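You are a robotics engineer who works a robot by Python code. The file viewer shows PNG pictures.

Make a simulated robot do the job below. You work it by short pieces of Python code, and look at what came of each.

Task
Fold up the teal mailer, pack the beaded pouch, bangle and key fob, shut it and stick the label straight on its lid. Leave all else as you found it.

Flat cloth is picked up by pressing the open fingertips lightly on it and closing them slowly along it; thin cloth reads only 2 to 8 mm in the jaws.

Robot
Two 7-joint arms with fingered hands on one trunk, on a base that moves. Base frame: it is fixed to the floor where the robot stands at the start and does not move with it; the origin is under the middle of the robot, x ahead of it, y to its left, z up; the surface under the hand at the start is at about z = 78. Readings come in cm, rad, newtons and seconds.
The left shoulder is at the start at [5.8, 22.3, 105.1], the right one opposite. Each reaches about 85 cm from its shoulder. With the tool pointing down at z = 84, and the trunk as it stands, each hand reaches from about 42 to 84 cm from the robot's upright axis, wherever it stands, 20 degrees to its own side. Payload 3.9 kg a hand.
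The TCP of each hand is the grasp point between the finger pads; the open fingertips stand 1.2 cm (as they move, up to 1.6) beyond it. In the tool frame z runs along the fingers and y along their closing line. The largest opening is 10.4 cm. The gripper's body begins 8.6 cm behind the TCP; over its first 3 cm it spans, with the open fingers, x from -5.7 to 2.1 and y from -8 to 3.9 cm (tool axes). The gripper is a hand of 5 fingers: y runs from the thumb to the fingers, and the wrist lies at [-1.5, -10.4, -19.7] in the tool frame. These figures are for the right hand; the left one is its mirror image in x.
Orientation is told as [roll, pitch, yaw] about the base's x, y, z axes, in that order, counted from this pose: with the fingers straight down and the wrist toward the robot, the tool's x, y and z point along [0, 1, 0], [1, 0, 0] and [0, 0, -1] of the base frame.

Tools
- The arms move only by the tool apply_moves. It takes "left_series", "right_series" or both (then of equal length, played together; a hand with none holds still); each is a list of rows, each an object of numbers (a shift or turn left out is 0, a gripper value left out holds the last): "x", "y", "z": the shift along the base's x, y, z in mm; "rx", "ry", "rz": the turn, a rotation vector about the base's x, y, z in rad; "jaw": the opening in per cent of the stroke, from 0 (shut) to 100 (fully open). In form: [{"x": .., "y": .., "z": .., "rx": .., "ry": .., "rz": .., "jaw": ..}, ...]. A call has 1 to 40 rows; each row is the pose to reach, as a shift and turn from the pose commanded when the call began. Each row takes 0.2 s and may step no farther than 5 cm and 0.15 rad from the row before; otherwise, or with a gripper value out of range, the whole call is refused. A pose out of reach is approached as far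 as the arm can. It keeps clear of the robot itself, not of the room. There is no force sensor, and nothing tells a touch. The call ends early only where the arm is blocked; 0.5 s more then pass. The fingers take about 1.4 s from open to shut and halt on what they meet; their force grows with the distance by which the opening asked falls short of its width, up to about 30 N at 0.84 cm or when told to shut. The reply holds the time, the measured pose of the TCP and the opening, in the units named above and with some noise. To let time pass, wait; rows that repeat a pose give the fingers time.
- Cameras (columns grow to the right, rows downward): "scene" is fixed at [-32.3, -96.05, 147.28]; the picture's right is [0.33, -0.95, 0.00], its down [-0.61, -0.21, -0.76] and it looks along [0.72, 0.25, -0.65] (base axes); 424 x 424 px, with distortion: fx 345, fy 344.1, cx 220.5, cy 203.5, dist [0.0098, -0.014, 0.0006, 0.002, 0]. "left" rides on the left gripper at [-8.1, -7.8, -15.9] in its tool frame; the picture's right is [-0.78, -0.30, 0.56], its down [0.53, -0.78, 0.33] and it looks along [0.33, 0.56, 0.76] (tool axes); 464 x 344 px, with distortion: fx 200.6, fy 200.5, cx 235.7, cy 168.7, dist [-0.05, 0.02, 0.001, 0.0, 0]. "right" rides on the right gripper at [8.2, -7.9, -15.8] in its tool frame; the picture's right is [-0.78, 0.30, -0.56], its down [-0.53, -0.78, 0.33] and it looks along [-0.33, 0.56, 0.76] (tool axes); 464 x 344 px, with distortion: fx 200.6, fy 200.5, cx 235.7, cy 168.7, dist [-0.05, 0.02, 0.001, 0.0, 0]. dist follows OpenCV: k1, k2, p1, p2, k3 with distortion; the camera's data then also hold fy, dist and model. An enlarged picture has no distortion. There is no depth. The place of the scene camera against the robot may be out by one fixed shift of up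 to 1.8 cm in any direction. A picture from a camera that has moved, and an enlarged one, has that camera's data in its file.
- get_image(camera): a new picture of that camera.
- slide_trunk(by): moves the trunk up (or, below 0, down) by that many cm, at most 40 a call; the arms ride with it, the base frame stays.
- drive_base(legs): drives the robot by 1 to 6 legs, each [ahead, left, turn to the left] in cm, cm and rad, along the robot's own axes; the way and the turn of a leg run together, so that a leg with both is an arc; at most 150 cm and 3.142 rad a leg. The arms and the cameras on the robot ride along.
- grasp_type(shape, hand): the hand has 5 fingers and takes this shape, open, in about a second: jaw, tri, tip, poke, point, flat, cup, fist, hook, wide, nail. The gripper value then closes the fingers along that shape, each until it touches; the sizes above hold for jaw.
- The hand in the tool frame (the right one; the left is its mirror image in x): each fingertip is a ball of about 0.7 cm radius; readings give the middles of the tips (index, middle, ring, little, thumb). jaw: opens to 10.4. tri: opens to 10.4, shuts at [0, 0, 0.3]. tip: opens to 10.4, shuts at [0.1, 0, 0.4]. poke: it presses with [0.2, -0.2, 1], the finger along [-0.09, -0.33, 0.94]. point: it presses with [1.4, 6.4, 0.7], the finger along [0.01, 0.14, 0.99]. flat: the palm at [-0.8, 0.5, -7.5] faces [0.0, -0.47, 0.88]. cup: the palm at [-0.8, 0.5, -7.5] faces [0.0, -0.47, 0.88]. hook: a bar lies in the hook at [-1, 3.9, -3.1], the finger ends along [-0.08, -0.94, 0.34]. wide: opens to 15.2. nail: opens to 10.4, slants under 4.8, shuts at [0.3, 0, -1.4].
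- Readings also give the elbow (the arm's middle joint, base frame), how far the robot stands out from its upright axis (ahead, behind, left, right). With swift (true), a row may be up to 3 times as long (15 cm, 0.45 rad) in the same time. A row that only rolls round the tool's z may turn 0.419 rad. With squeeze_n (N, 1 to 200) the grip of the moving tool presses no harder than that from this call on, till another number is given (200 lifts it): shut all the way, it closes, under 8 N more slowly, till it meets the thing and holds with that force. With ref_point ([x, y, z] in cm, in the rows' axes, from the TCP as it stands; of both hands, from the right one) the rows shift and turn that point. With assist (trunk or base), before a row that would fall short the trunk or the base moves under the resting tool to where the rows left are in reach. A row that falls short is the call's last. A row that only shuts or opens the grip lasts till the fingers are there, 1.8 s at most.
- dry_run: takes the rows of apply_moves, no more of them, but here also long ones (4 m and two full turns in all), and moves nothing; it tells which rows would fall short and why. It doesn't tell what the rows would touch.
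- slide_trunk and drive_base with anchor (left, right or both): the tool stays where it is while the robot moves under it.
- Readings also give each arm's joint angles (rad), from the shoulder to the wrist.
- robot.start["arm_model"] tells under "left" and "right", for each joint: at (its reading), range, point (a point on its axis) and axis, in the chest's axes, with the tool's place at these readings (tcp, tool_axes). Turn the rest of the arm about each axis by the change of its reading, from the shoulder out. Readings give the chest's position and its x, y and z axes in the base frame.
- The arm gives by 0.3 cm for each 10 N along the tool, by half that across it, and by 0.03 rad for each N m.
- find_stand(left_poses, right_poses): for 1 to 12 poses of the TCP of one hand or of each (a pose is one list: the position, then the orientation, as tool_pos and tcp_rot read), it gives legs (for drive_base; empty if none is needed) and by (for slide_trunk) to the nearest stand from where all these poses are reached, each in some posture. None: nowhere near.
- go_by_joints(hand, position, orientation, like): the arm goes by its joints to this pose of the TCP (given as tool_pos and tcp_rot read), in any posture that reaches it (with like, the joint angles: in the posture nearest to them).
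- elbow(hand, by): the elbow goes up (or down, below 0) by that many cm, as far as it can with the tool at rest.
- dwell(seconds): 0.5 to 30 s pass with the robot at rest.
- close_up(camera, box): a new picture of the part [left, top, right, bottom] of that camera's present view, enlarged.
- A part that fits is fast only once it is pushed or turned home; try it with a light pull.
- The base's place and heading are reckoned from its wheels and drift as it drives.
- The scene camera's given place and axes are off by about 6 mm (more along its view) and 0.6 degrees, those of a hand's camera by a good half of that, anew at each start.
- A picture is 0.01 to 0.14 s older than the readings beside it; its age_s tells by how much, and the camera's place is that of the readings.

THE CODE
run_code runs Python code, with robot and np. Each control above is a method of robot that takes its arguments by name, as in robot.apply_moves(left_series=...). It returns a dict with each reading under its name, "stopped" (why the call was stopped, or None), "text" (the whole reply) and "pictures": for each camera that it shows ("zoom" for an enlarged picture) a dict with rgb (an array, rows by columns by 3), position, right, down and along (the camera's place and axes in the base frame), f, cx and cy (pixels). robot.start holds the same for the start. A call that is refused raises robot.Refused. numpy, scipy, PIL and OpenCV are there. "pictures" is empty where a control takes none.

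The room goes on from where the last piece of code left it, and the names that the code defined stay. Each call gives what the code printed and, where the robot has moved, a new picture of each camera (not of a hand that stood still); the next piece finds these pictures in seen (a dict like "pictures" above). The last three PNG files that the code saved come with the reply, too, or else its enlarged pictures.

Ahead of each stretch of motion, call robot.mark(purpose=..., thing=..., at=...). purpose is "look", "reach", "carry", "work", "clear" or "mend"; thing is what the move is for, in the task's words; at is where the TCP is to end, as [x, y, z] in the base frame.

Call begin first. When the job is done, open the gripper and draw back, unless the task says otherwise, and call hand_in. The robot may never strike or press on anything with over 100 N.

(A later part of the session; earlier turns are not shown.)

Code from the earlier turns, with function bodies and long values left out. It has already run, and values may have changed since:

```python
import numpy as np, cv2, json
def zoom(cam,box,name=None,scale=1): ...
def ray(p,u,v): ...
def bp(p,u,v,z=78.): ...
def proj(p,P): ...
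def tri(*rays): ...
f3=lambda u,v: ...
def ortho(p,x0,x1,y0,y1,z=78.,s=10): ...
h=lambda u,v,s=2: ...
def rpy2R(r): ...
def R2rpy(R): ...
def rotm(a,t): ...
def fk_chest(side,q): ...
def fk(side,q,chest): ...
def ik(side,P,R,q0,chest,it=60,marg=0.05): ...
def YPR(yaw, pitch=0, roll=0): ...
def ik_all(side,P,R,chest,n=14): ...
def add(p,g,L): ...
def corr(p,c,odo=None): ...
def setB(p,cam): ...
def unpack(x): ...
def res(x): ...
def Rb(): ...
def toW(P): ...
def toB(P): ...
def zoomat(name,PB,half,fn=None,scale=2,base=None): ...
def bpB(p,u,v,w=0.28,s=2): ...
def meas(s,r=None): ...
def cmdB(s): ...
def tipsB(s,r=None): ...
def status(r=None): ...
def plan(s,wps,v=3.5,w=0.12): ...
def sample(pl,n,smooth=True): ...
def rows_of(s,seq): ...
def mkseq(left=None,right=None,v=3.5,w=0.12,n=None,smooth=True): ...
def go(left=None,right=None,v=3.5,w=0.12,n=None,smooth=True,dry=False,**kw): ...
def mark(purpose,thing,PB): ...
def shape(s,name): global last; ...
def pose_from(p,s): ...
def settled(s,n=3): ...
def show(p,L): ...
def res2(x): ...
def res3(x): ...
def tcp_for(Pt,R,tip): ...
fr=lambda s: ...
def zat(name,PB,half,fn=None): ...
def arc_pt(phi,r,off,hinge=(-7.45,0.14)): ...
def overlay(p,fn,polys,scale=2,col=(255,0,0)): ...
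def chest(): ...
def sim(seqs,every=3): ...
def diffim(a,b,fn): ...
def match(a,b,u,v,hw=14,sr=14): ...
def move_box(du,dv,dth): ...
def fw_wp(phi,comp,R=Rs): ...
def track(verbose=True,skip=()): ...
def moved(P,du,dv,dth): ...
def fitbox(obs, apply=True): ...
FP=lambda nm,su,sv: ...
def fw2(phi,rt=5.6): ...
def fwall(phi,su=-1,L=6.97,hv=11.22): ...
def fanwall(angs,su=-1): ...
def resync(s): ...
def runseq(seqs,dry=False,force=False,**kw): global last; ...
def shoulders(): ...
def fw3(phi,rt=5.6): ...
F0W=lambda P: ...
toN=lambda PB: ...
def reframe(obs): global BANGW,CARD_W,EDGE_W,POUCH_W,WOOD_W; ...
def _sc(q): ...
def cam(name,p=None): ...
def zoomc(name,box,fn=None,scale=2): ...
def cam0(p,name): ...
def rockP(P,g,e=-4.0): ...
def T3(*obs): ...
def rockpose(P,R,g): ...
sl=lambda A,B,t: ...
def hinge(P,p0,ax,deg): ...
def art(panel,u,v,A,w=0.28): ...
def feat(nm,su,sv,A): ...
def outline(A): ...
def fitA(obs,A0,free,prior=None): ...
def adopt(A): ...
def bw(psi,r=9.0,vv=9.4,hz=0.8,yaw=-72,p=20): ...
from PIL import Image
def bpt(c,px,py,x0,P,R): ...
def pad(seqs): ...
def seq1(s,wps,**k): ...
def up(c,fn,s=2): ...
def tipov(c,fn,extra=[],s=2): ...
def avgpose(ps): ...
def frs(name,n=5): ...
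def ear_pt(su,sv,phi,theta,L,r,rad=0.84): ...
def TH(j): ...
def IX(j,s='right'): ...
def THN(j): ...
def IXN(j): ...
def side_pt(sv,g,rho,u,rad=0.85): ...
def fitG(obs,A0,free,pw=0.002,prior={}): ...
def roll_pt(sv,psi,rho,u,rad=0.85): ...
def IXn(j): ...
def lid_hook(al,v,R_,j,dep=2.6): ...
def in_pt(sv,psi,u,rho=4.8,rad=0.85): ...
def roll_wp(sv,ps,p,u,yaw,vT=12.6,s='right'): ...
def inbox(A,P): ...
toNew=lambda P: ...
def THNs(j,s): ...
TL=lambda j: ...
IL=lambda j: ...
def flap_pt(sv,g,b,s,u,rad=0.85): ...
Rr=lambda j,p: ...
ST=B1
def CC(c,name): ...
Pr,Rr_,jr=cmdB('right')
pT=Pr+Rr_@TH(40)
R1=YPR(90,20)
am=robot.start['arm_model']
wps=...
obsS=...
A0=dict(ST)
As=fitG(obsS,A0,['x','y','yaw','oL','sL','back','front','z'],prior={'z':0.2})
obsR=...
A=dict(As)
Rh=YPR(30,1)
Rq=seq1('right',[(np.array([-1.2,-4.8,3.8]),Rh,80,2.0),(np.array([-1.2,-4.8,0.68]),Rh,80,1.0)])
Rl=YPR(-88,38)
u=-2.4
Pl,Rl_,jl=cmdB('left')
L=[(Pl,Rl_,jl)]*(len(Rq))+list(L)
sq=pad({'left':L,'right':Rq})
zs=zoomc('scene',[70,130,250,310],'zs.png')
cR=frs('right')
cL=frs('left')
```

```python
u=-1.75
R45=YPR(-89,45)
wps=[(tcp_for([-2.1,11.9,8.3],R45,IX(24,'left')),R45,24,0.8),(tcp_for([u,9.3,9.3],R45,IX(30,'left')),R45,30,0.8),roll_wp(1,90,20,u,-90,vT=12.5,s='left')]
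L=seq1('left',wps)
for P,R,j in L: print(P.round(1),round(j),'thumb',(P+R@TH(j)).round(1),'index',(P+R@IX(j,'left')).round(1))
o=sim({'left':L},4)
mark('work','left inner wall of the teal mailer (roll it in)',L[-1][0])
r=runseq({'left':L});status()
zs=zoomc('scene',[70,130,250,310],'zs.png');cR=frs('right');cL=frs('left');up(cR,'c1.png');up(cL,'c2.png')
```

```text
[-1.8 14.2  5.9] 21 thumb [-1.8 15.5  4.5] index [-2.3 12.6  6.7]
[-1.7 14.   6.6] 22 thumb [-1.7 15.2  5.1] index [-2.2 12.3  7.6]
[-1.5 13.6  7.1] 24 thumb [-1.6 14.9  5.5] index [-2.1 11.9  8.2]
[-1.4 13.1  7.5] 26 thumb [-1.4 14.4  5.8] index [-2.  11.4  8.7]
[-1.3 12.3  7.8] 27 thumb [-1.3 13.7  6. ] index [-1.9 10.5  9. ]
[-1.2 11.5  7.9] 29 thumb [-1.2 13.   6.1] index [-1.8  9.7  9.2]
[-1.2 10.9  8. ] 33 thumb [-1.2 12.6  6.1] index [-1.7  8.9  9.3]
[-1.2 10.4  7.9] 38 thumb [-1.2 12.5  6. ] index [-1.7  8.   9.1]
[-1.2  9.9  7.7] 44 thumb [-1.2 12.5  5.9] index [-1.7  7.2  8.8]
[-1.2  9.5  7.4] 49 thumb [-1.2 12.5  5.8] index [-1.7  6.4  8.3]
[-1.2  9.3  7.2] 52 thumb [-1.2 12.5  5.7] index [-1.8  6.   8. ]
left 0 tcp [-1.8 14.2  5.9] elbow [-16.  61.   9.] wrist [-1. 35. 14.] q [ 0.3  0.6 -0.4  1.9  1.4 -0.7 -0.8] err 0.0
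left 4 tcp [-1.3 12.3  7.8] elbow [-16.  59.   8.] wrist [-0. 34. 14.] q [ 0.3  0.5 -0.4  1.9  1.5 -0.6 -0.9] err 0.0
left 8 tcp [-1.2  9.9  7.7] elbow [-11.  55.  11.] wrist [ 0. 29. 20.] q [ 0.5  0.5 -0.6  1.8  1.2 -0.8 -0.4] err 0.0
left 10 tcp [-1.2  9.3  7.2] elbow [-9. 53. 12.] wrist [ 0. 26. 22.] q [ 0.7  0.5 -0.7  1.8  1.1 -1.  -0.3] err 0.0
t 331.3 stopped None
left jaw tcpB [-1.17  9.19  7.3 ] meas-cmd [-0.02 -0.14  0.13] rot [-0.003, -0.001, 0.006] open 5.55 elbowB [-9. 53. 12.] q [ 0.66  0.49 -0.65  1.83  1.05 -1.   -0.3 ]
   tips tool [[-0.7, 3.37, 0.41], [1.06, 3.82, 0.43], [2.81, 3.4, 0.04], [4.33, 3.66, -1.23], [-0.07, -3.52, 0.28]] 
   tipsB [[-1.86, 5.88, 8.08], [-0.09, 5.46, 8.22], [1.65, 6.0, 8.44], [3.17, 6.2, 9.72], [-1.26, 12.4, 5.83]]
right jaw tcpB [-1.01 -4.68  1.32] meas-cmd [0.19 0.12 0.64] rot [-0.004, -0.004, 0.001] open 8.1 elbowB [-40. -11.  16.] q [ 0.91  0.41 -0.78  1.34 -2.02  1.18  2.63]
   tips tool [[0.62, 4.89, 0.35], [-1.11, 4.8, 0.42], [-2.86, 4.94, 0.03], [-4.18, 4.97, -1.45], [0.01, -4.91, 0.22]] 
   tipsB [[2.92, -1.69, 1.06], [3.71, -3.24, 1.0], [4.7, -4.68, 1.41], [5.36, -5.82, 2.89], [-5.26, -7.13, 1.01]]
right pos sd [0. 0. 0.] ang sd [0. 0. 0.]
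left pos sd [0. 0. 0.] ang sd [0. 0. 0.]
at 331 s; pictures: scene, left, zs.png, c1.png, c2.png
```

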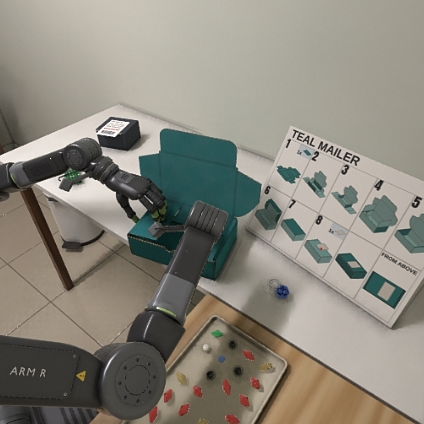

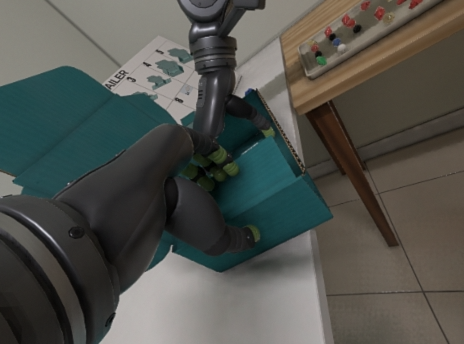

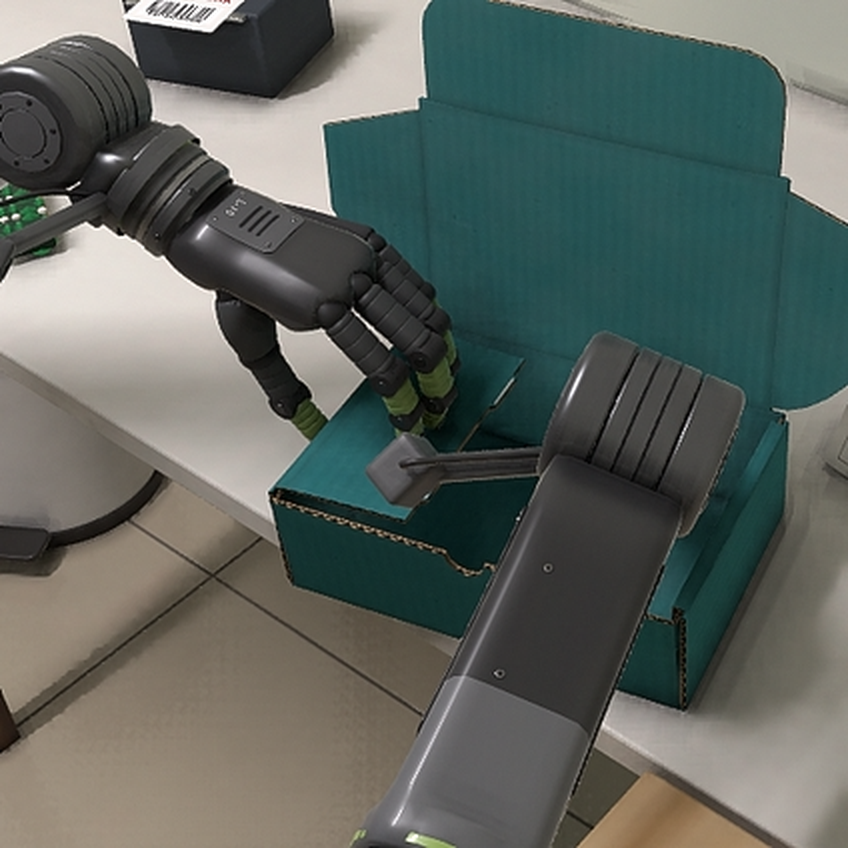

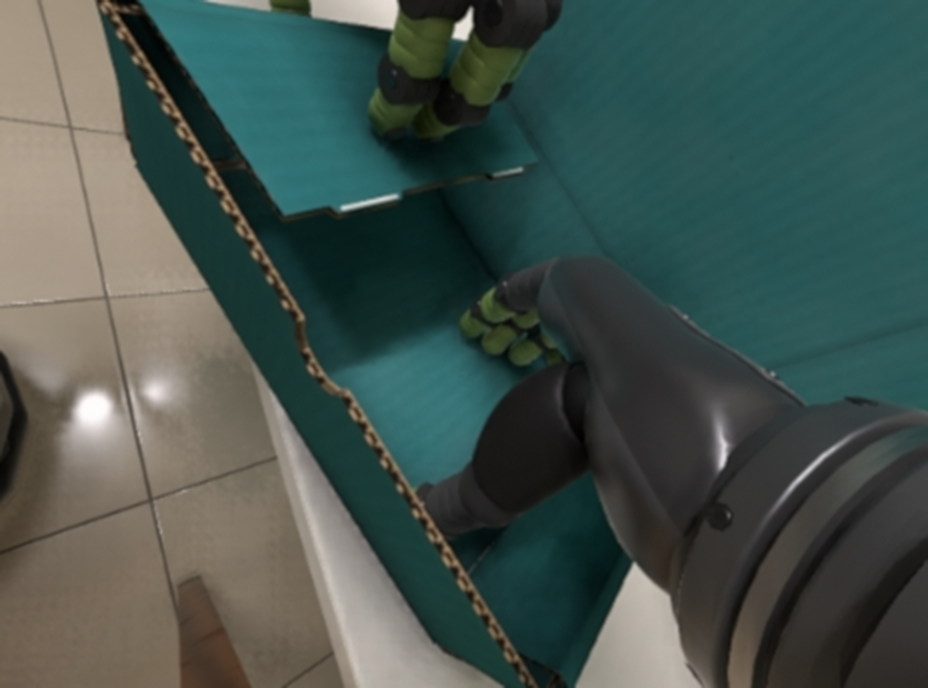

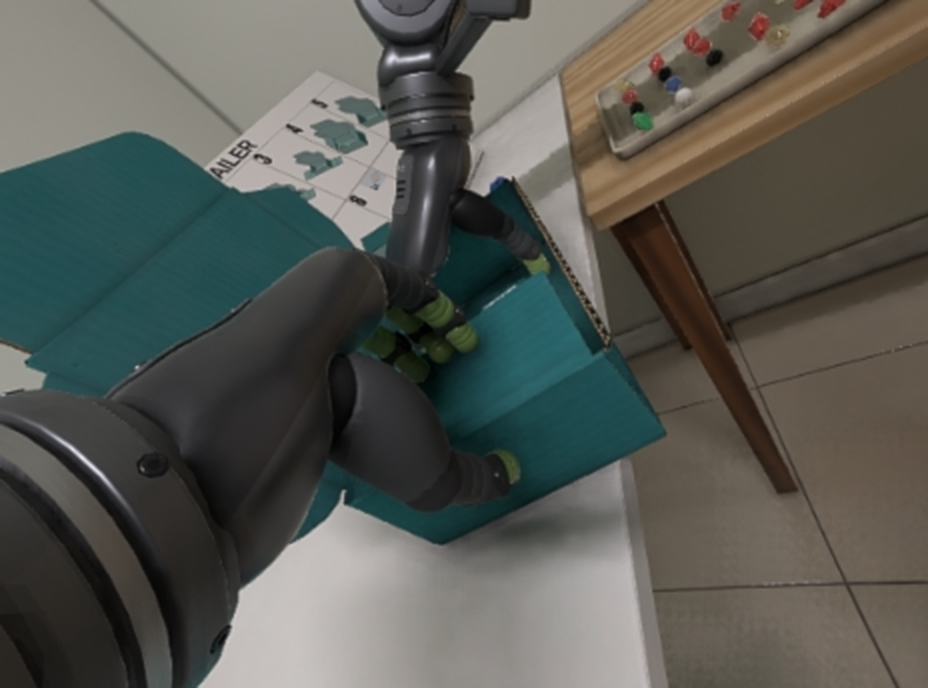

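```python
wps=[roll_wp(1,ps,p,u,-90,vT=12.5,s='left') for ps,p in((110,11),(135,-3),(155,-10))]
L=seq1('left',wps)
for P,R,j in L: print(P.round(1),round(j),'thumb',(P+R@TH(j)).round(1),'index',(P+R@IX(j,'left')).round(1))
o=sim({'left':L},4)
assert max(e for _,_,e in o['left'])<0.3
mark('work','left inner wall of the teal mailer (roll it in)',L[-1][0])
r=runseq({'left':L});status()
zs=zoomc('scene',[70,130,250,310],'zs.png');cR=frs('right');cL=frs('left');up(cR,'c1.png');up(cL,'c2.png')
```

```text
[-1.2  9.3  6.8] 51 thumb [-1.2 12.5  5.5] index [-1.7  6.   7.4]
[-1.2  9.3  6. ] 49 thumb [-1.2 12.5  5.1] index [-1.8  6.   6.3]
[-1.2  9.4  5.4] 45 thumb [-1.2 12.5  5. ] index [-1.8  6.3  5.3]
[-1.2  9.6  4.9] 41 thumb [-1.2 12.5  4.8] index [-1.8  6.8  4.4]
[-1.2  9.9  4.3] 33 thumb [-1.2 12.4  4.3] index [-1.8  7.5  3.6]
[-1.2 10.1  3.9] 30 thumb [-1.2 12.5  4.1] index [-1.8  8.   3.1]
left 0 tcp [-1.2  9.3  6.8] elbow [-8. 52. 12.] wrist [ 0. 25. 23.] q [ 0.7  0.5 -0.7  1.8  1.  -1.1 -0.3] err 0.0
left 4 tcp [-1.2  9.9  4.3] elbow [-6. 46. 16.] wrist [ 0. 18. 25.] q [ 0.9  0.4 -0.9  1.6  0.9 -1.4 -0.1] err 0.0
left 5 tcp [-1.2 10.1  3.9] elbow [-5. 45. 16.] wrist [ 0. 17. 25.] q [ 0.9  0.3 -0.9  1.6  0.9 -1.5 -0.1] err 0.0
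t 333.0 stopped None
left jaw tcpB [-1.18 10.08  4.44] meas-cmd [-0.03 -0.06  0.54] rot [-0.005, -0.005, 0.005] open 2.63 elbowB [-5. 45. 16.] q [ 0.93  0.35 -0.86  1.62  0.94 -1.46 -0.13]
   tips tool [[-0.64, 1.67, 0.32], [1.07, 2.0, 0.13], [2.74, 1.84, -0.01], [4.38, 1.97, -1.18], [-0.04, -1.37, 0.12]] 
   tipsB [[-1.81, 8.49, 3.84], [-0.1, 8.14, 3.98], [1.57, 8.28, 4.16], [3.2, 7.96, 5.3], [-1.23, 11.45, 4.56]]
right jaw tcpB [-1.05 -4.69  1.32] meas-cmd [0.15 0.11 0.64] rot [-0.005, -0.005, 0.001] open 8.1 elbowB [-40. -12.  16.] q [ 0.91  0.41 -0.78  1.34 -2.02  1.18  2.63]
   tips tool [[0.62, 4.89, 0.35], [-1.11, 4.8, 0.42], [-2.86, 4.94, 0.03], [-4.18, 4.97, -1.45], [0.01, -4.91, 0.22]] 
   tipsB [[2.88, -1.71, 1.06], [3.67, -3.25, 1.0], [4.66, -4.69, 1.41], [5.32, -5.83, 2.9], [-5.3, -7.14, 1.01]]
right pos sd [0. 0. 0.] ang sd [0. 0. 0.]
left pos sd [0. 0. 0.] ang sd [0. 0. 0.]
at 333 s; pictures: scene, left, zs.png, c1.png, c2.png
```

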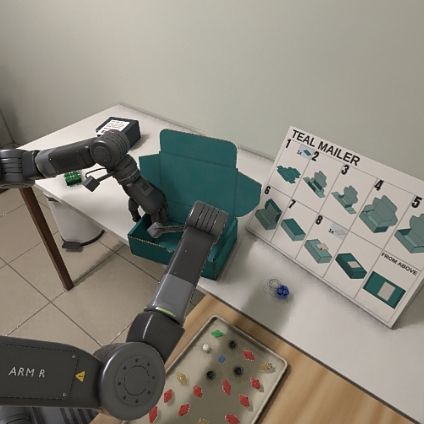

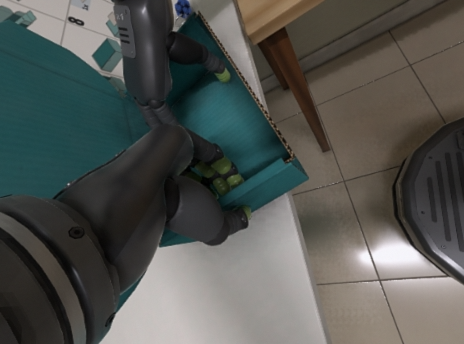

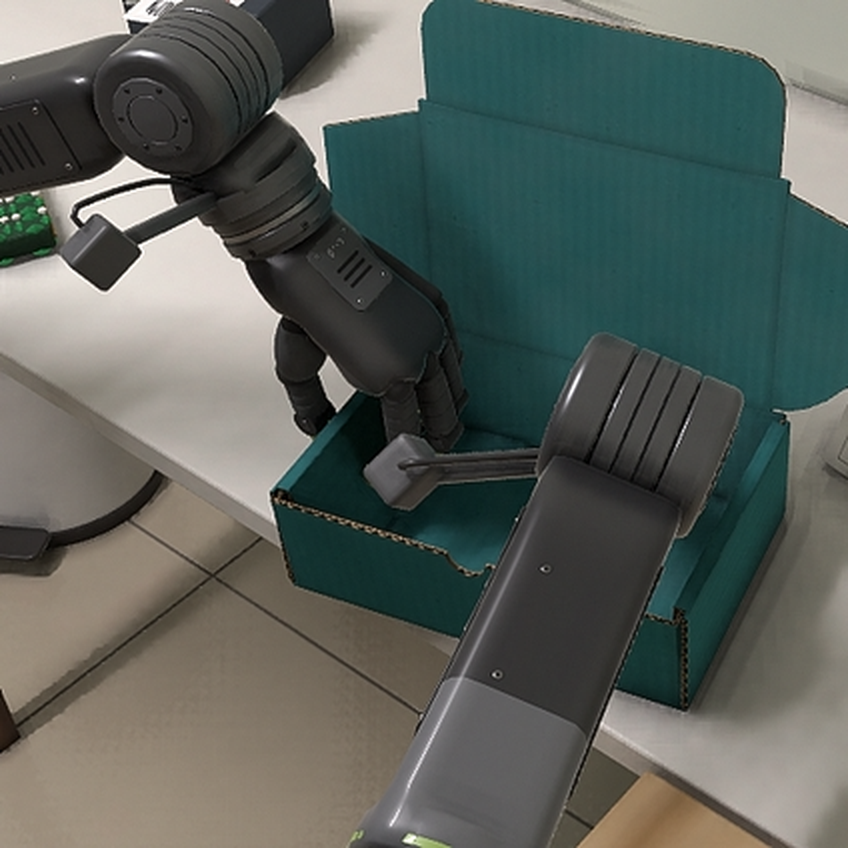

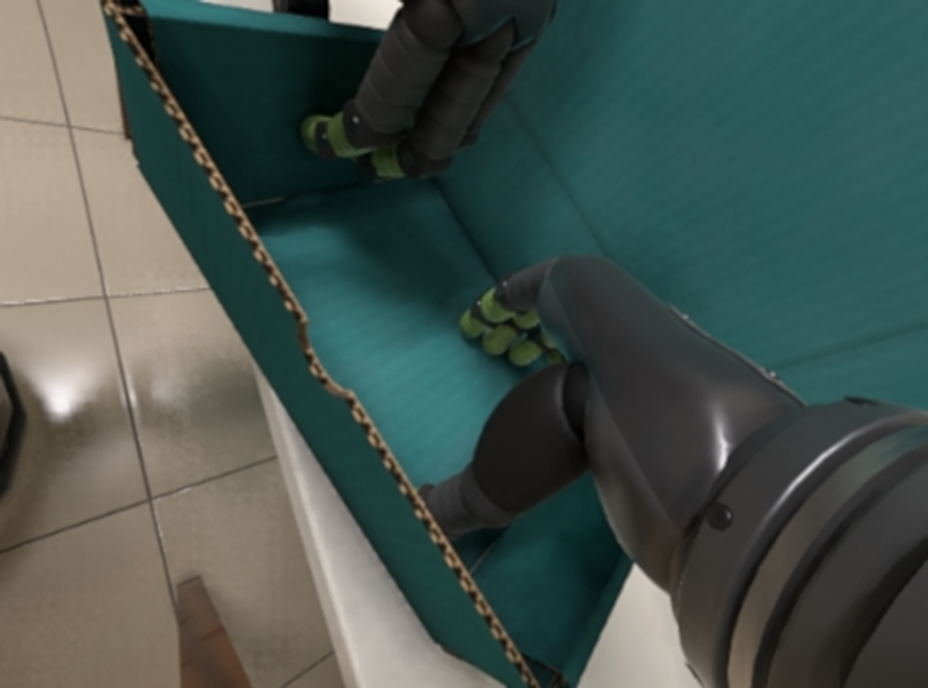

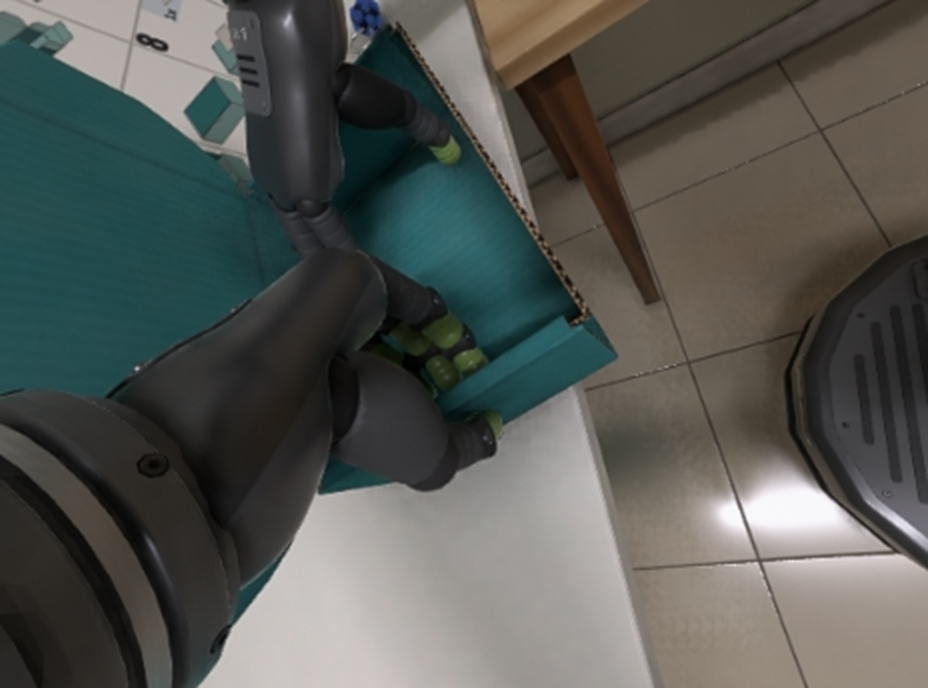

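```python
z1=zoomc('scene',[115,200,185,270],'c1.png')
z2=zoomc('right',[40,0,290,130],'c2.png')
z3=zoomc('left',[190,130,330,250],'c3.png')
A=dict(ST);A.update(oL=90,sL=90,iL=65,feL=90,beL=90)
overlay(z1,'c1.png',outline(A))
```

```text
at 333 s; pictures: c2.png, c3.png, c1.png
```

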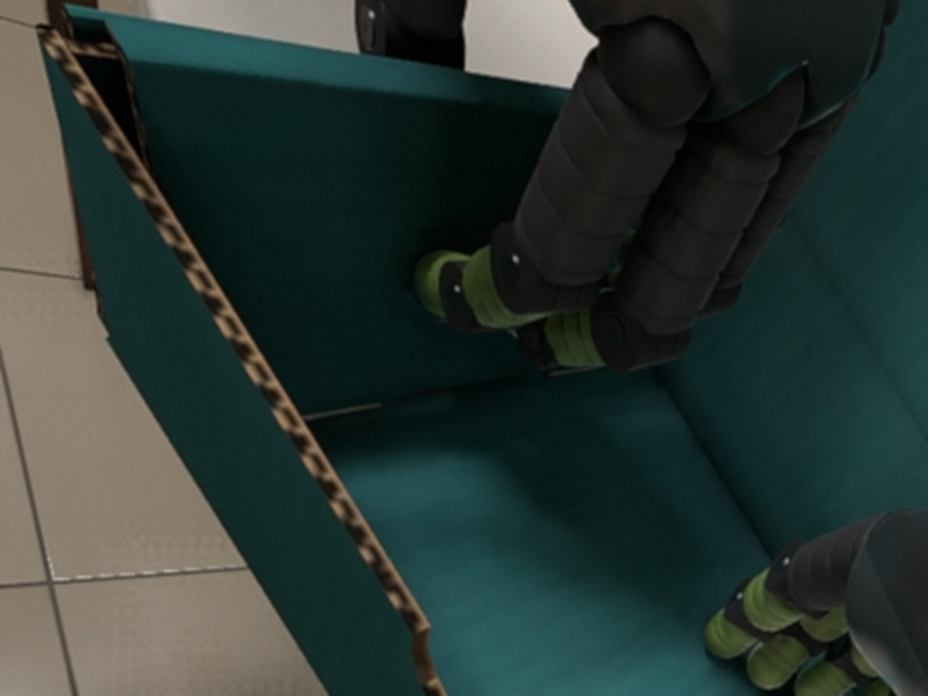

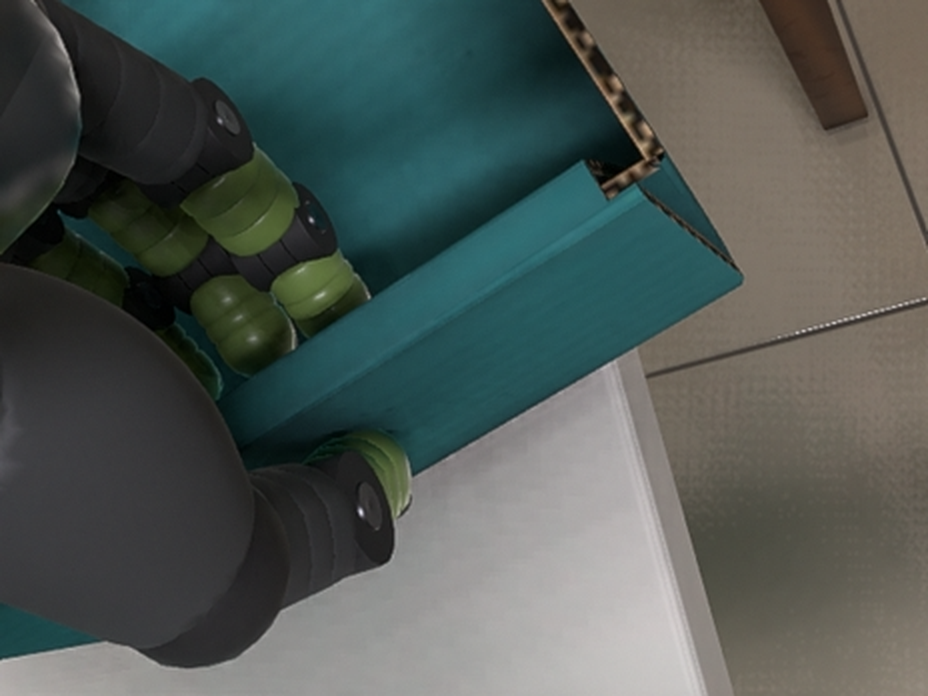

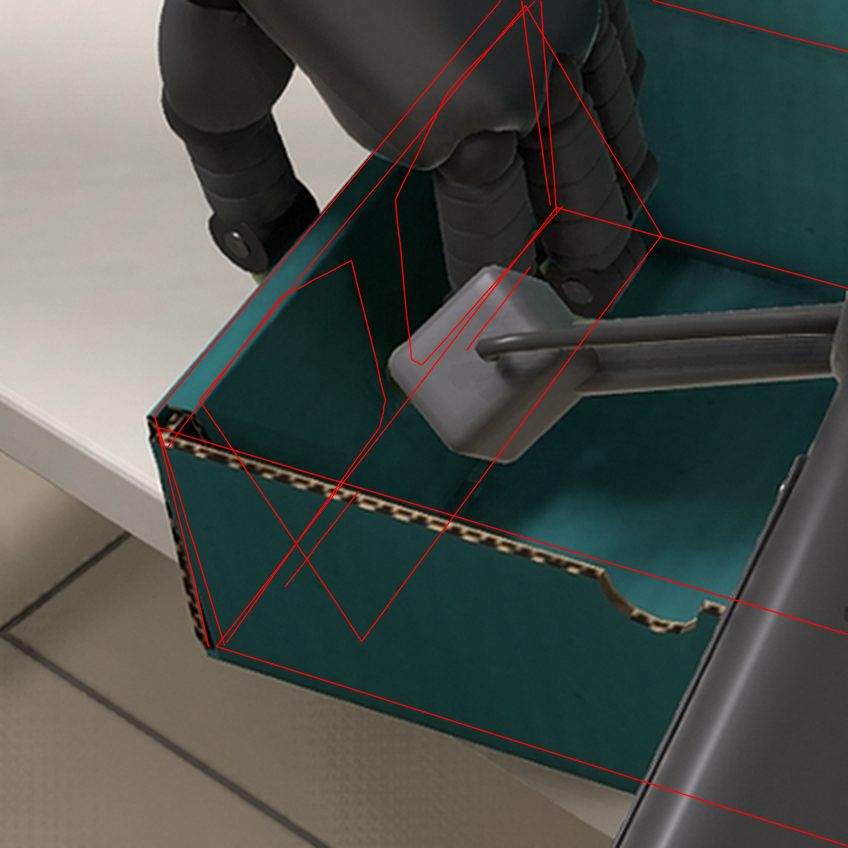

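```python
obs=[(z3,'outer',-7.48,18.6,0,641,193),(z3,'outer',-7.48,11.7,0,743,280),(z3,'front',-14.41,11.22,.14,660,157),(z3,'inner',-6.76,19.4,0,583,160)]
Al=fitG(obs,A,['x','y'])
obs2=[(cL,'front',-14.41,-11.22,.14,398,24),(cL,'outer',-7.48,11.7,0,618,355),(cL,'outer',7.48,11.7,0,320,492)]
Al2=fitG(obs+obs2,A,['x','y','yaw','z'],prior={'z':0.05})
tp=tipsB('left');overlay(z3,'c3.png',outline(Al2)+[[p] for p in tp])
overlay(z2,'c2.png',outline(A)+[[p] for p in tp])
print([inbox(Al2,p) for p in tp])
```

```text
{'x': -0.26, 'y': -0.72} res [0.1  0.11 0.11 0.34]
{'x': 0.05, 'y': -0.42, 'yaw': 1.5, 'z': 0.33} res [0.11 0.09 0.11 0.41 0.65 0.16 5.39]
[array([-1.63,  8.96,  3.51]), array([0.07, 8.56, 3.65]), array([1.75, 8.66, 3.83]), array([3.37, 8.3 , 4.96]), array([-0.97, 11.9 ,  4.23])]
at 333 s; pictures: c3.png, c2.png
```

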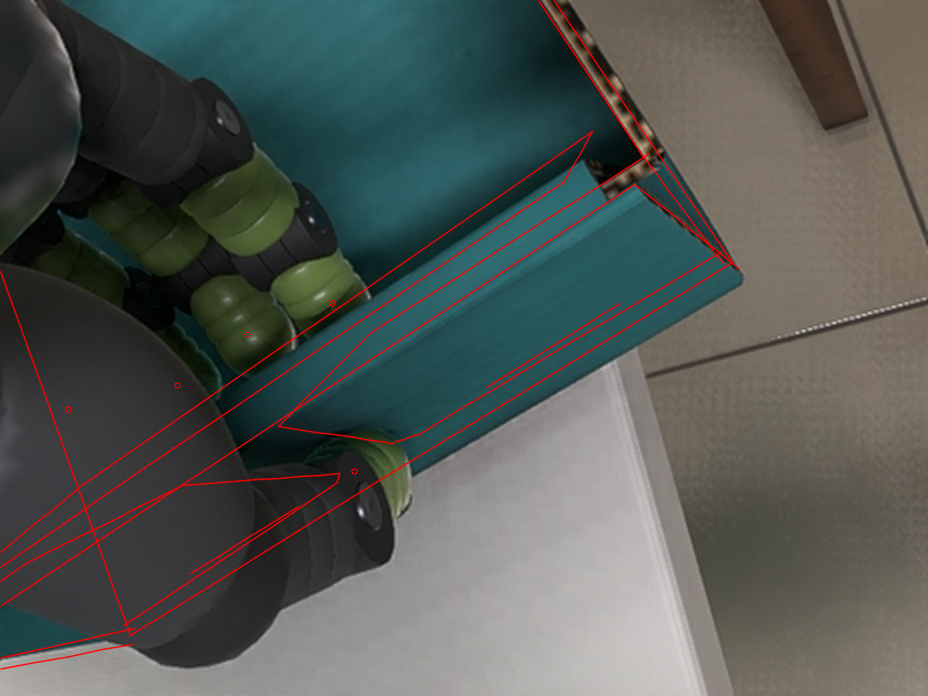

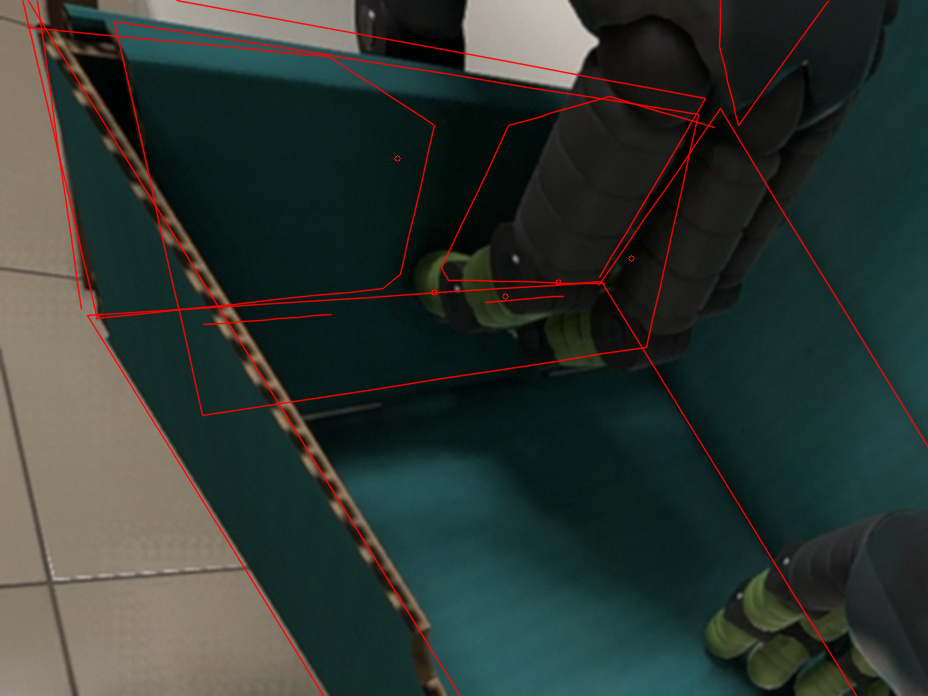

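```python
adopt({'x':-0.05,'y':-0.6,'yaw':0})
Pl,Rl_,jl=cmdB('left');print(Pl)
L=seq1('left',[(np.array([-1.15,10.9,3.6]),YPR(-90,-9),15,0.5),(np.array([-1.15,11.05,3.3]),YPR(-90,-7),0,0.5)])
L=list(L)+[L[-1]]*3
mark('work','left inner wall of the teal mailer (press it out against the ears)',L[-1][0])
r=runseq({'left':L},squeeze_n=22);print(r['text'][-600:]);status()
z1=zoomc('scene',[115,200,185,270],'c1.png')
z2=zoomc('right',[40,0,290,130],'c2.png')
z3=zoomc('left',[190,130,330,250],'c3.png')
```

```text
[-1.1  10.74  3.9 ]
.494]
right_opening: 8.11
right_shape: jaw
right_fingertips: [[0.62, 4.89, 0.35], [-1.11, 4.8, 0.42], [-2.86, 4.94, 0.03], [-4.18, 4.97, -1.45], [-0.12, -5.15, 0.29]]
right_joint angles: [0.909, 0.408, -0.777, 1.342, -2.025, 1.176, 2.632]
right_elbow: [-15.55, -76.64, 94.44]
left joints allow a turn about the tool's z of: [2.094, -1.745]
trunk travel left (down, up): [-25.4, 13.7]
robot x, y, heading: [-20.58, -33.65, -0.56]
stands out: [63.8, 39.2, 40.9, 42.0]
chest position: [-21.04, -33.0, 113.84]
chest axes: [[0.8442, -0.5316, -0.0688], [0.5329, 0.8462, -0.0005], [0.0585, -0.0363, 0.9976]]
t 334.8 stopped None
left jaw tcpB [-1.04 11.24  3.64] meas-cmd [0.11 0.19 0.34] rot [0.002, -0.004, 0.001] open 1.56 elbowB [-6. 47. 16.] q [ 0.88  0.38 -0.85  1.65  0.94 -1.4  -0.15]
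   tips tool [[-0.52, 1.19, 0.3], [1.08, 1.29, 0.25], [2.79, 1.3, -0.17], [4.18, 1.49, -1.24], [-0.06, -0.7, -0.01]] 
   tipsB [[-1.56, 10.1, 3.2], [0.04, 10.0, 3.24], [1.75, 9.94, 3.66], [3.14, 9.62, 4.71], [-1.1, 11.94, 3.74]]
right jaw tcpB [-0.97 -4.31  1.26] meas-cmd [ 0.18 -0.11  0.58] rot [-0.005, -0.005, 0.001] open 8.11 elbowB [-40. -11.  16.] q [ 0.91  0.41 -0.78  1.34 -2.02  1.18  2.63]
   tips tool [[0.62, 4.89, 0.35], [-1.11, 4.8, 0.42], [-2.86, 4.94, 0.03], [-4.18, 4.97, -1.45], [-0.12, -5.15, 0.29]] 
   tipsB [[2.96, -1.32, 1.0], [3.75, -2.87, 0.94], [4.74, -4.31, 1.35], [5.39, -5.45, 2.84], [-5.36, -6.99, 0.88]]
at 335 s; pictures: scene, left, c1.png, c2.png, c3.png
```

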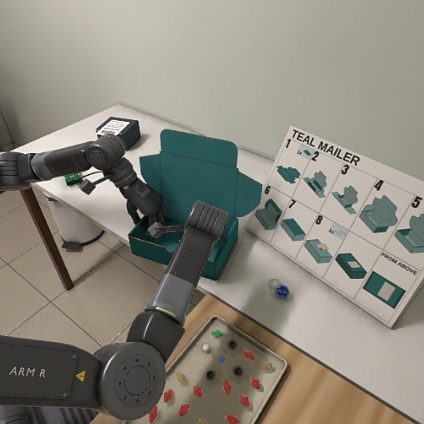

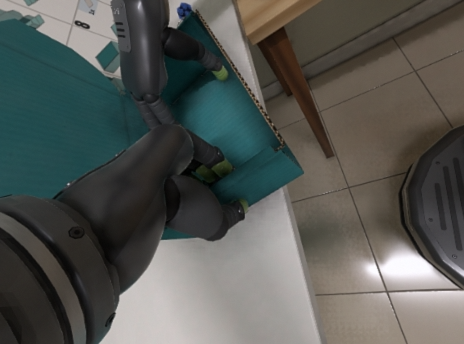

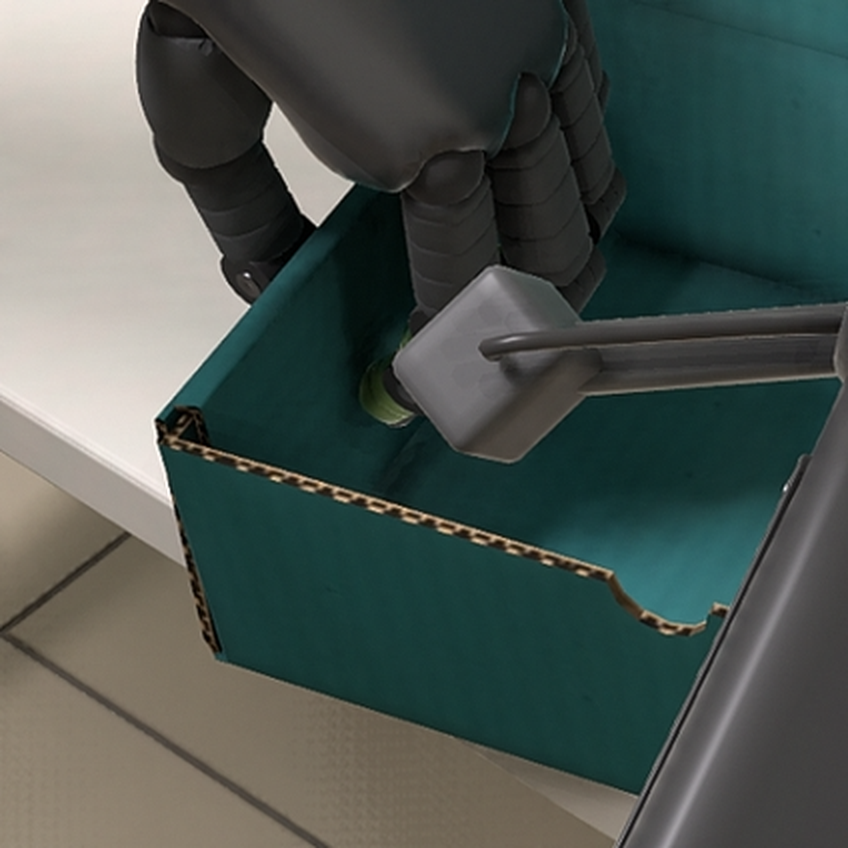

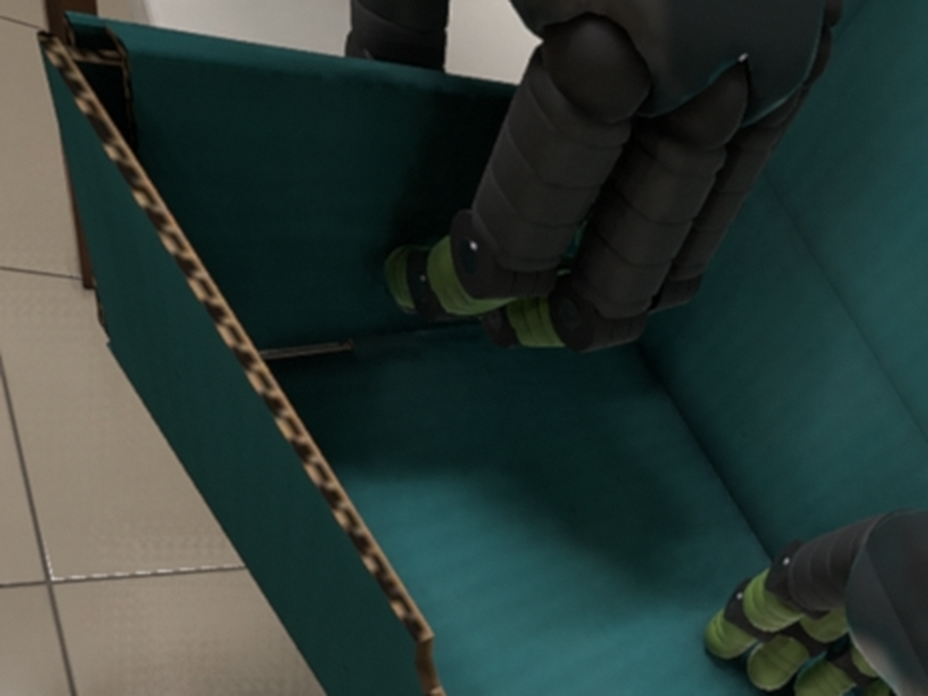

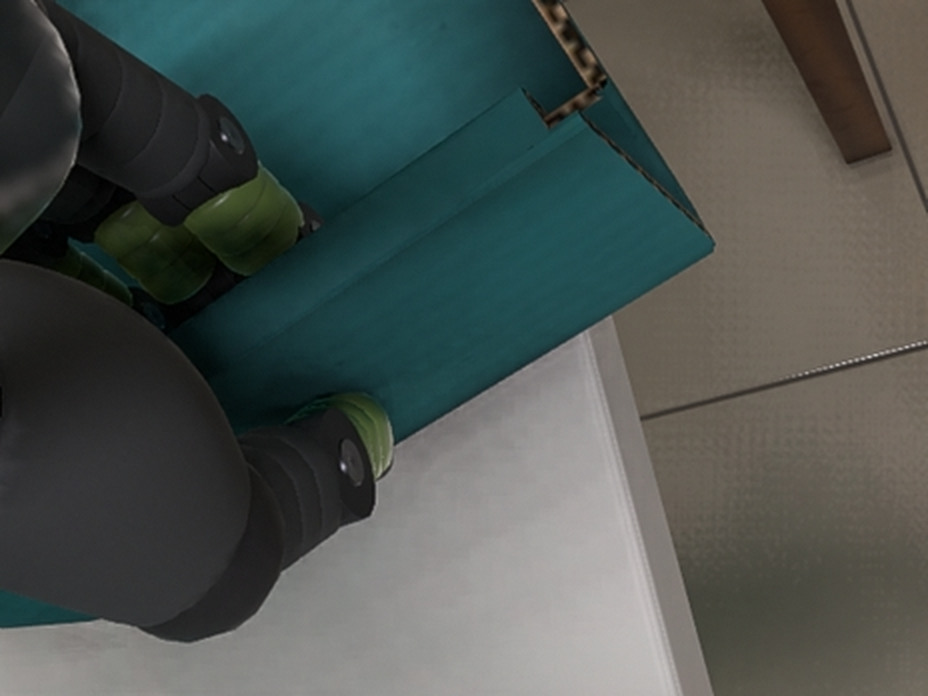

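```python
def bright(p,fn,g=0.5,s=2):
    im=(255*(p['rgb']/255.)**g).astype(np.uint8);Image.fromarray(im).resize((im.shape[1]*s,im.shape[0]*s),Image.LANCZOS).save(fn)
z2=zoomc('right',[100,60,220,120]);bright(z2,'c2.png')
z1=zoomc('scene',[135,215,175,255]);bright(z1,'c1.png')
cL=frs('left');z3=zoomc('left',[150,20,250,100]);bright(z3,'c3.png')
```

```text
left pos sd [0. 0. 0.] ang sd [0. 0. 0.]
at 335 s; pictures: c2.png, c1.png, c3.png
```

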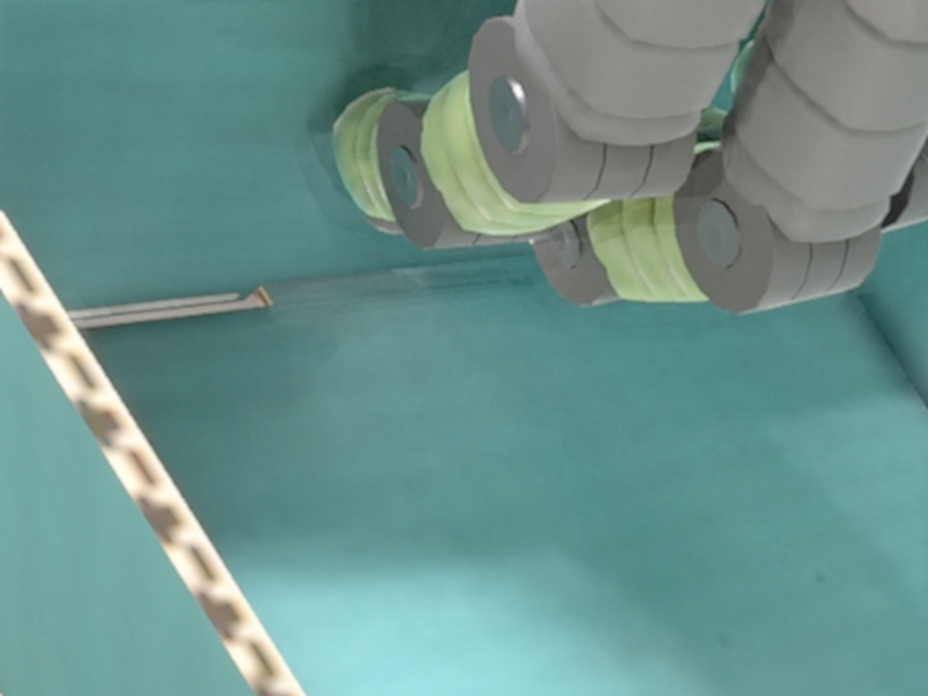

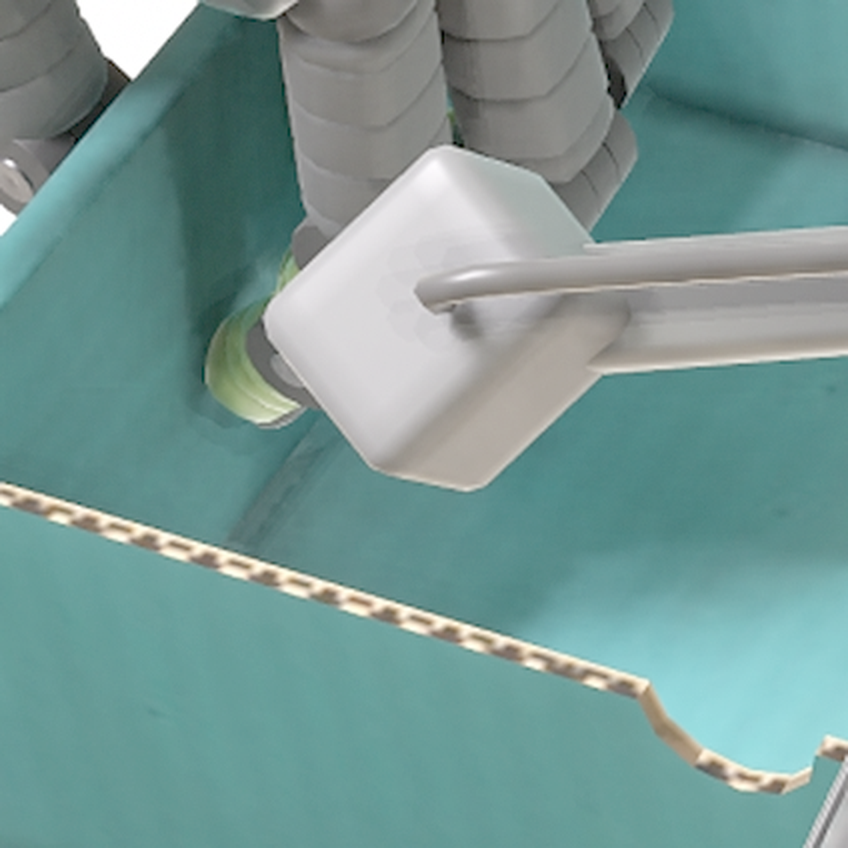

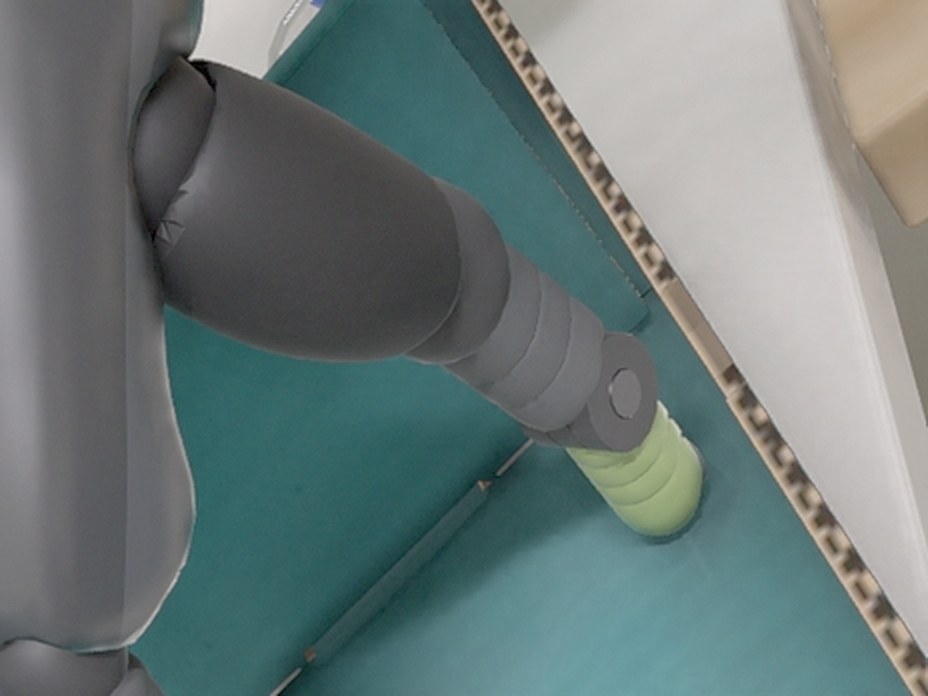

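```python
R0l=YPR(-90,1);j=75
wps=[(np.array([-1.15,11.1,3.8]),YPR(-90,-6),28,0.6),(np.array([-1.0,11.9,8.6]),YPR(-90,-2),45,1.6),(tcp_for([-0.95,11.15,9.0],R0l,IX(j,'left')),R0l,j,1.3),(tcp_for([-0.95,11.15,8.8],R0l,IX(j,'left')),R0l,j,0.5)]
L=seq1('left',wps)
for P,R,j_ in L: print(P.round(1),round(j_),'thumb',(P+R@TH(j_)).round(1),'index',(P+R@IX(j_,'left')).round(1))
mark('reach','top of the left side wall of the teal mailer',L[-1][0])
r=runseq({'left':L},squeeze_n=200);status()
z2=zoomc('right',[40,0,290,130]);bright(z2,'c2.png',0.6)
z1=zoomc('scene',[115,200,185,270]);bright(z1,'c1.png',0.7)
cL=frs('left');A=dict(ST);A.update(oL=90,sL=90,iL=90,feL=90,beL=90);overlay(cL,'c3.png',outline(A)+[[p] for p in tipsB('left')])
```

```text
[-1.1 11.1  3.3] 7 thumb [-1.1 12.2  3.2] index [-1.7 10.1  2.8]
[-1.1 11.1  3.6] 20 thumb [-1.2 12.9  3.5] index [-1.7  9.4  3. ]
[-1.1 11.1  4.1] 30 thumb [-1.1 13.5  4.1] index [-1.7  8.9  3.5]
[-1.1 11.3  5.7] 35 thumb [-1.1 13.9  5.7] index [-1.7  8.8  5.2]
[-1.1 11.6  7.7] 41 thumb [-1.1 14.5  7.6] index [-1.7  8.8  7.2]
[-1.  12.   8.7] 46 thumb [-1.  15.2  8.5] index [-1.6  8.9  8.2]
[-0.8 13.2  9. ] 56 thumb [-0.8 16.9  8.8] index [-1.4  9.6  8.6]
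[-0.5 14.9  9.2] 65 thumb [-0.5 19.   9. ] index [-1.1 10.8  8.8]
[-0.4 15.8  9.3] 74 thumb [-0.4 20.4  9. ] index [-1.  11.2  9. ]
[-0.4 15.8  9.1] 75 thumb [-0.4 20.5  8.8] index [-1.  11.2  8.8]
t 337.8 stopped None
left jaw tcpB [-0.5  15.71  9.11] meas-cmd [-0.15 -0.04  0.02] rot [0.0, 0.002, 0.001] open 7.57 elbowB [-6. 53. 16.] q [ 0.83  0.56 -0.7   1.87  1.08 -1.39 -0.16]
   tips tool [[-0.66, 4.59, 0.35], [1.05, 4.57, 0.32], [2.86, 4.7, 0.09], [4.29, 4.9, -1.48], [0.05, -4.67, 0.26]] 
   tipsB [[-1.15, 11.12, 8.84], [0.56, 11.14, 8.87], [2.37, 11.02, 9.1], [3.8, 10.84, 10.67], [-0.45, 20.38, 8.77]]
right jaw tcpB [-0.95 -4.33  1.26] meas-cmd [ 0.2  -0.13  0.58] rot [-0.004, -0.005, -0.0] open 8.1 elbowB [-40. -11.  16.] q [ 0.91  0.41 -0.78  1.34 -2.02  1.18  2.63]
   tips tool [[0.62, 4.89, 0.35], [-1.11, 4.8, 0.42], [-2.86, 4.94, 0.03], [-4.18, 4.97, -1.45], [0.01, -5.04, 0.24]] 
   tipsB [[2.98, -1.35, 1.01], [3.77, -2.89, 0.95], [4.76, -4.34, 1.35], [5.41, -5.47, 2.84], [-5.31, -6.84, 0.92]]
left pos sd [0. 0. 0.] ang sd [0. 0. 0.]
at 338 s; pictures: scene, left, c2.png, c1.png, c3.png
```

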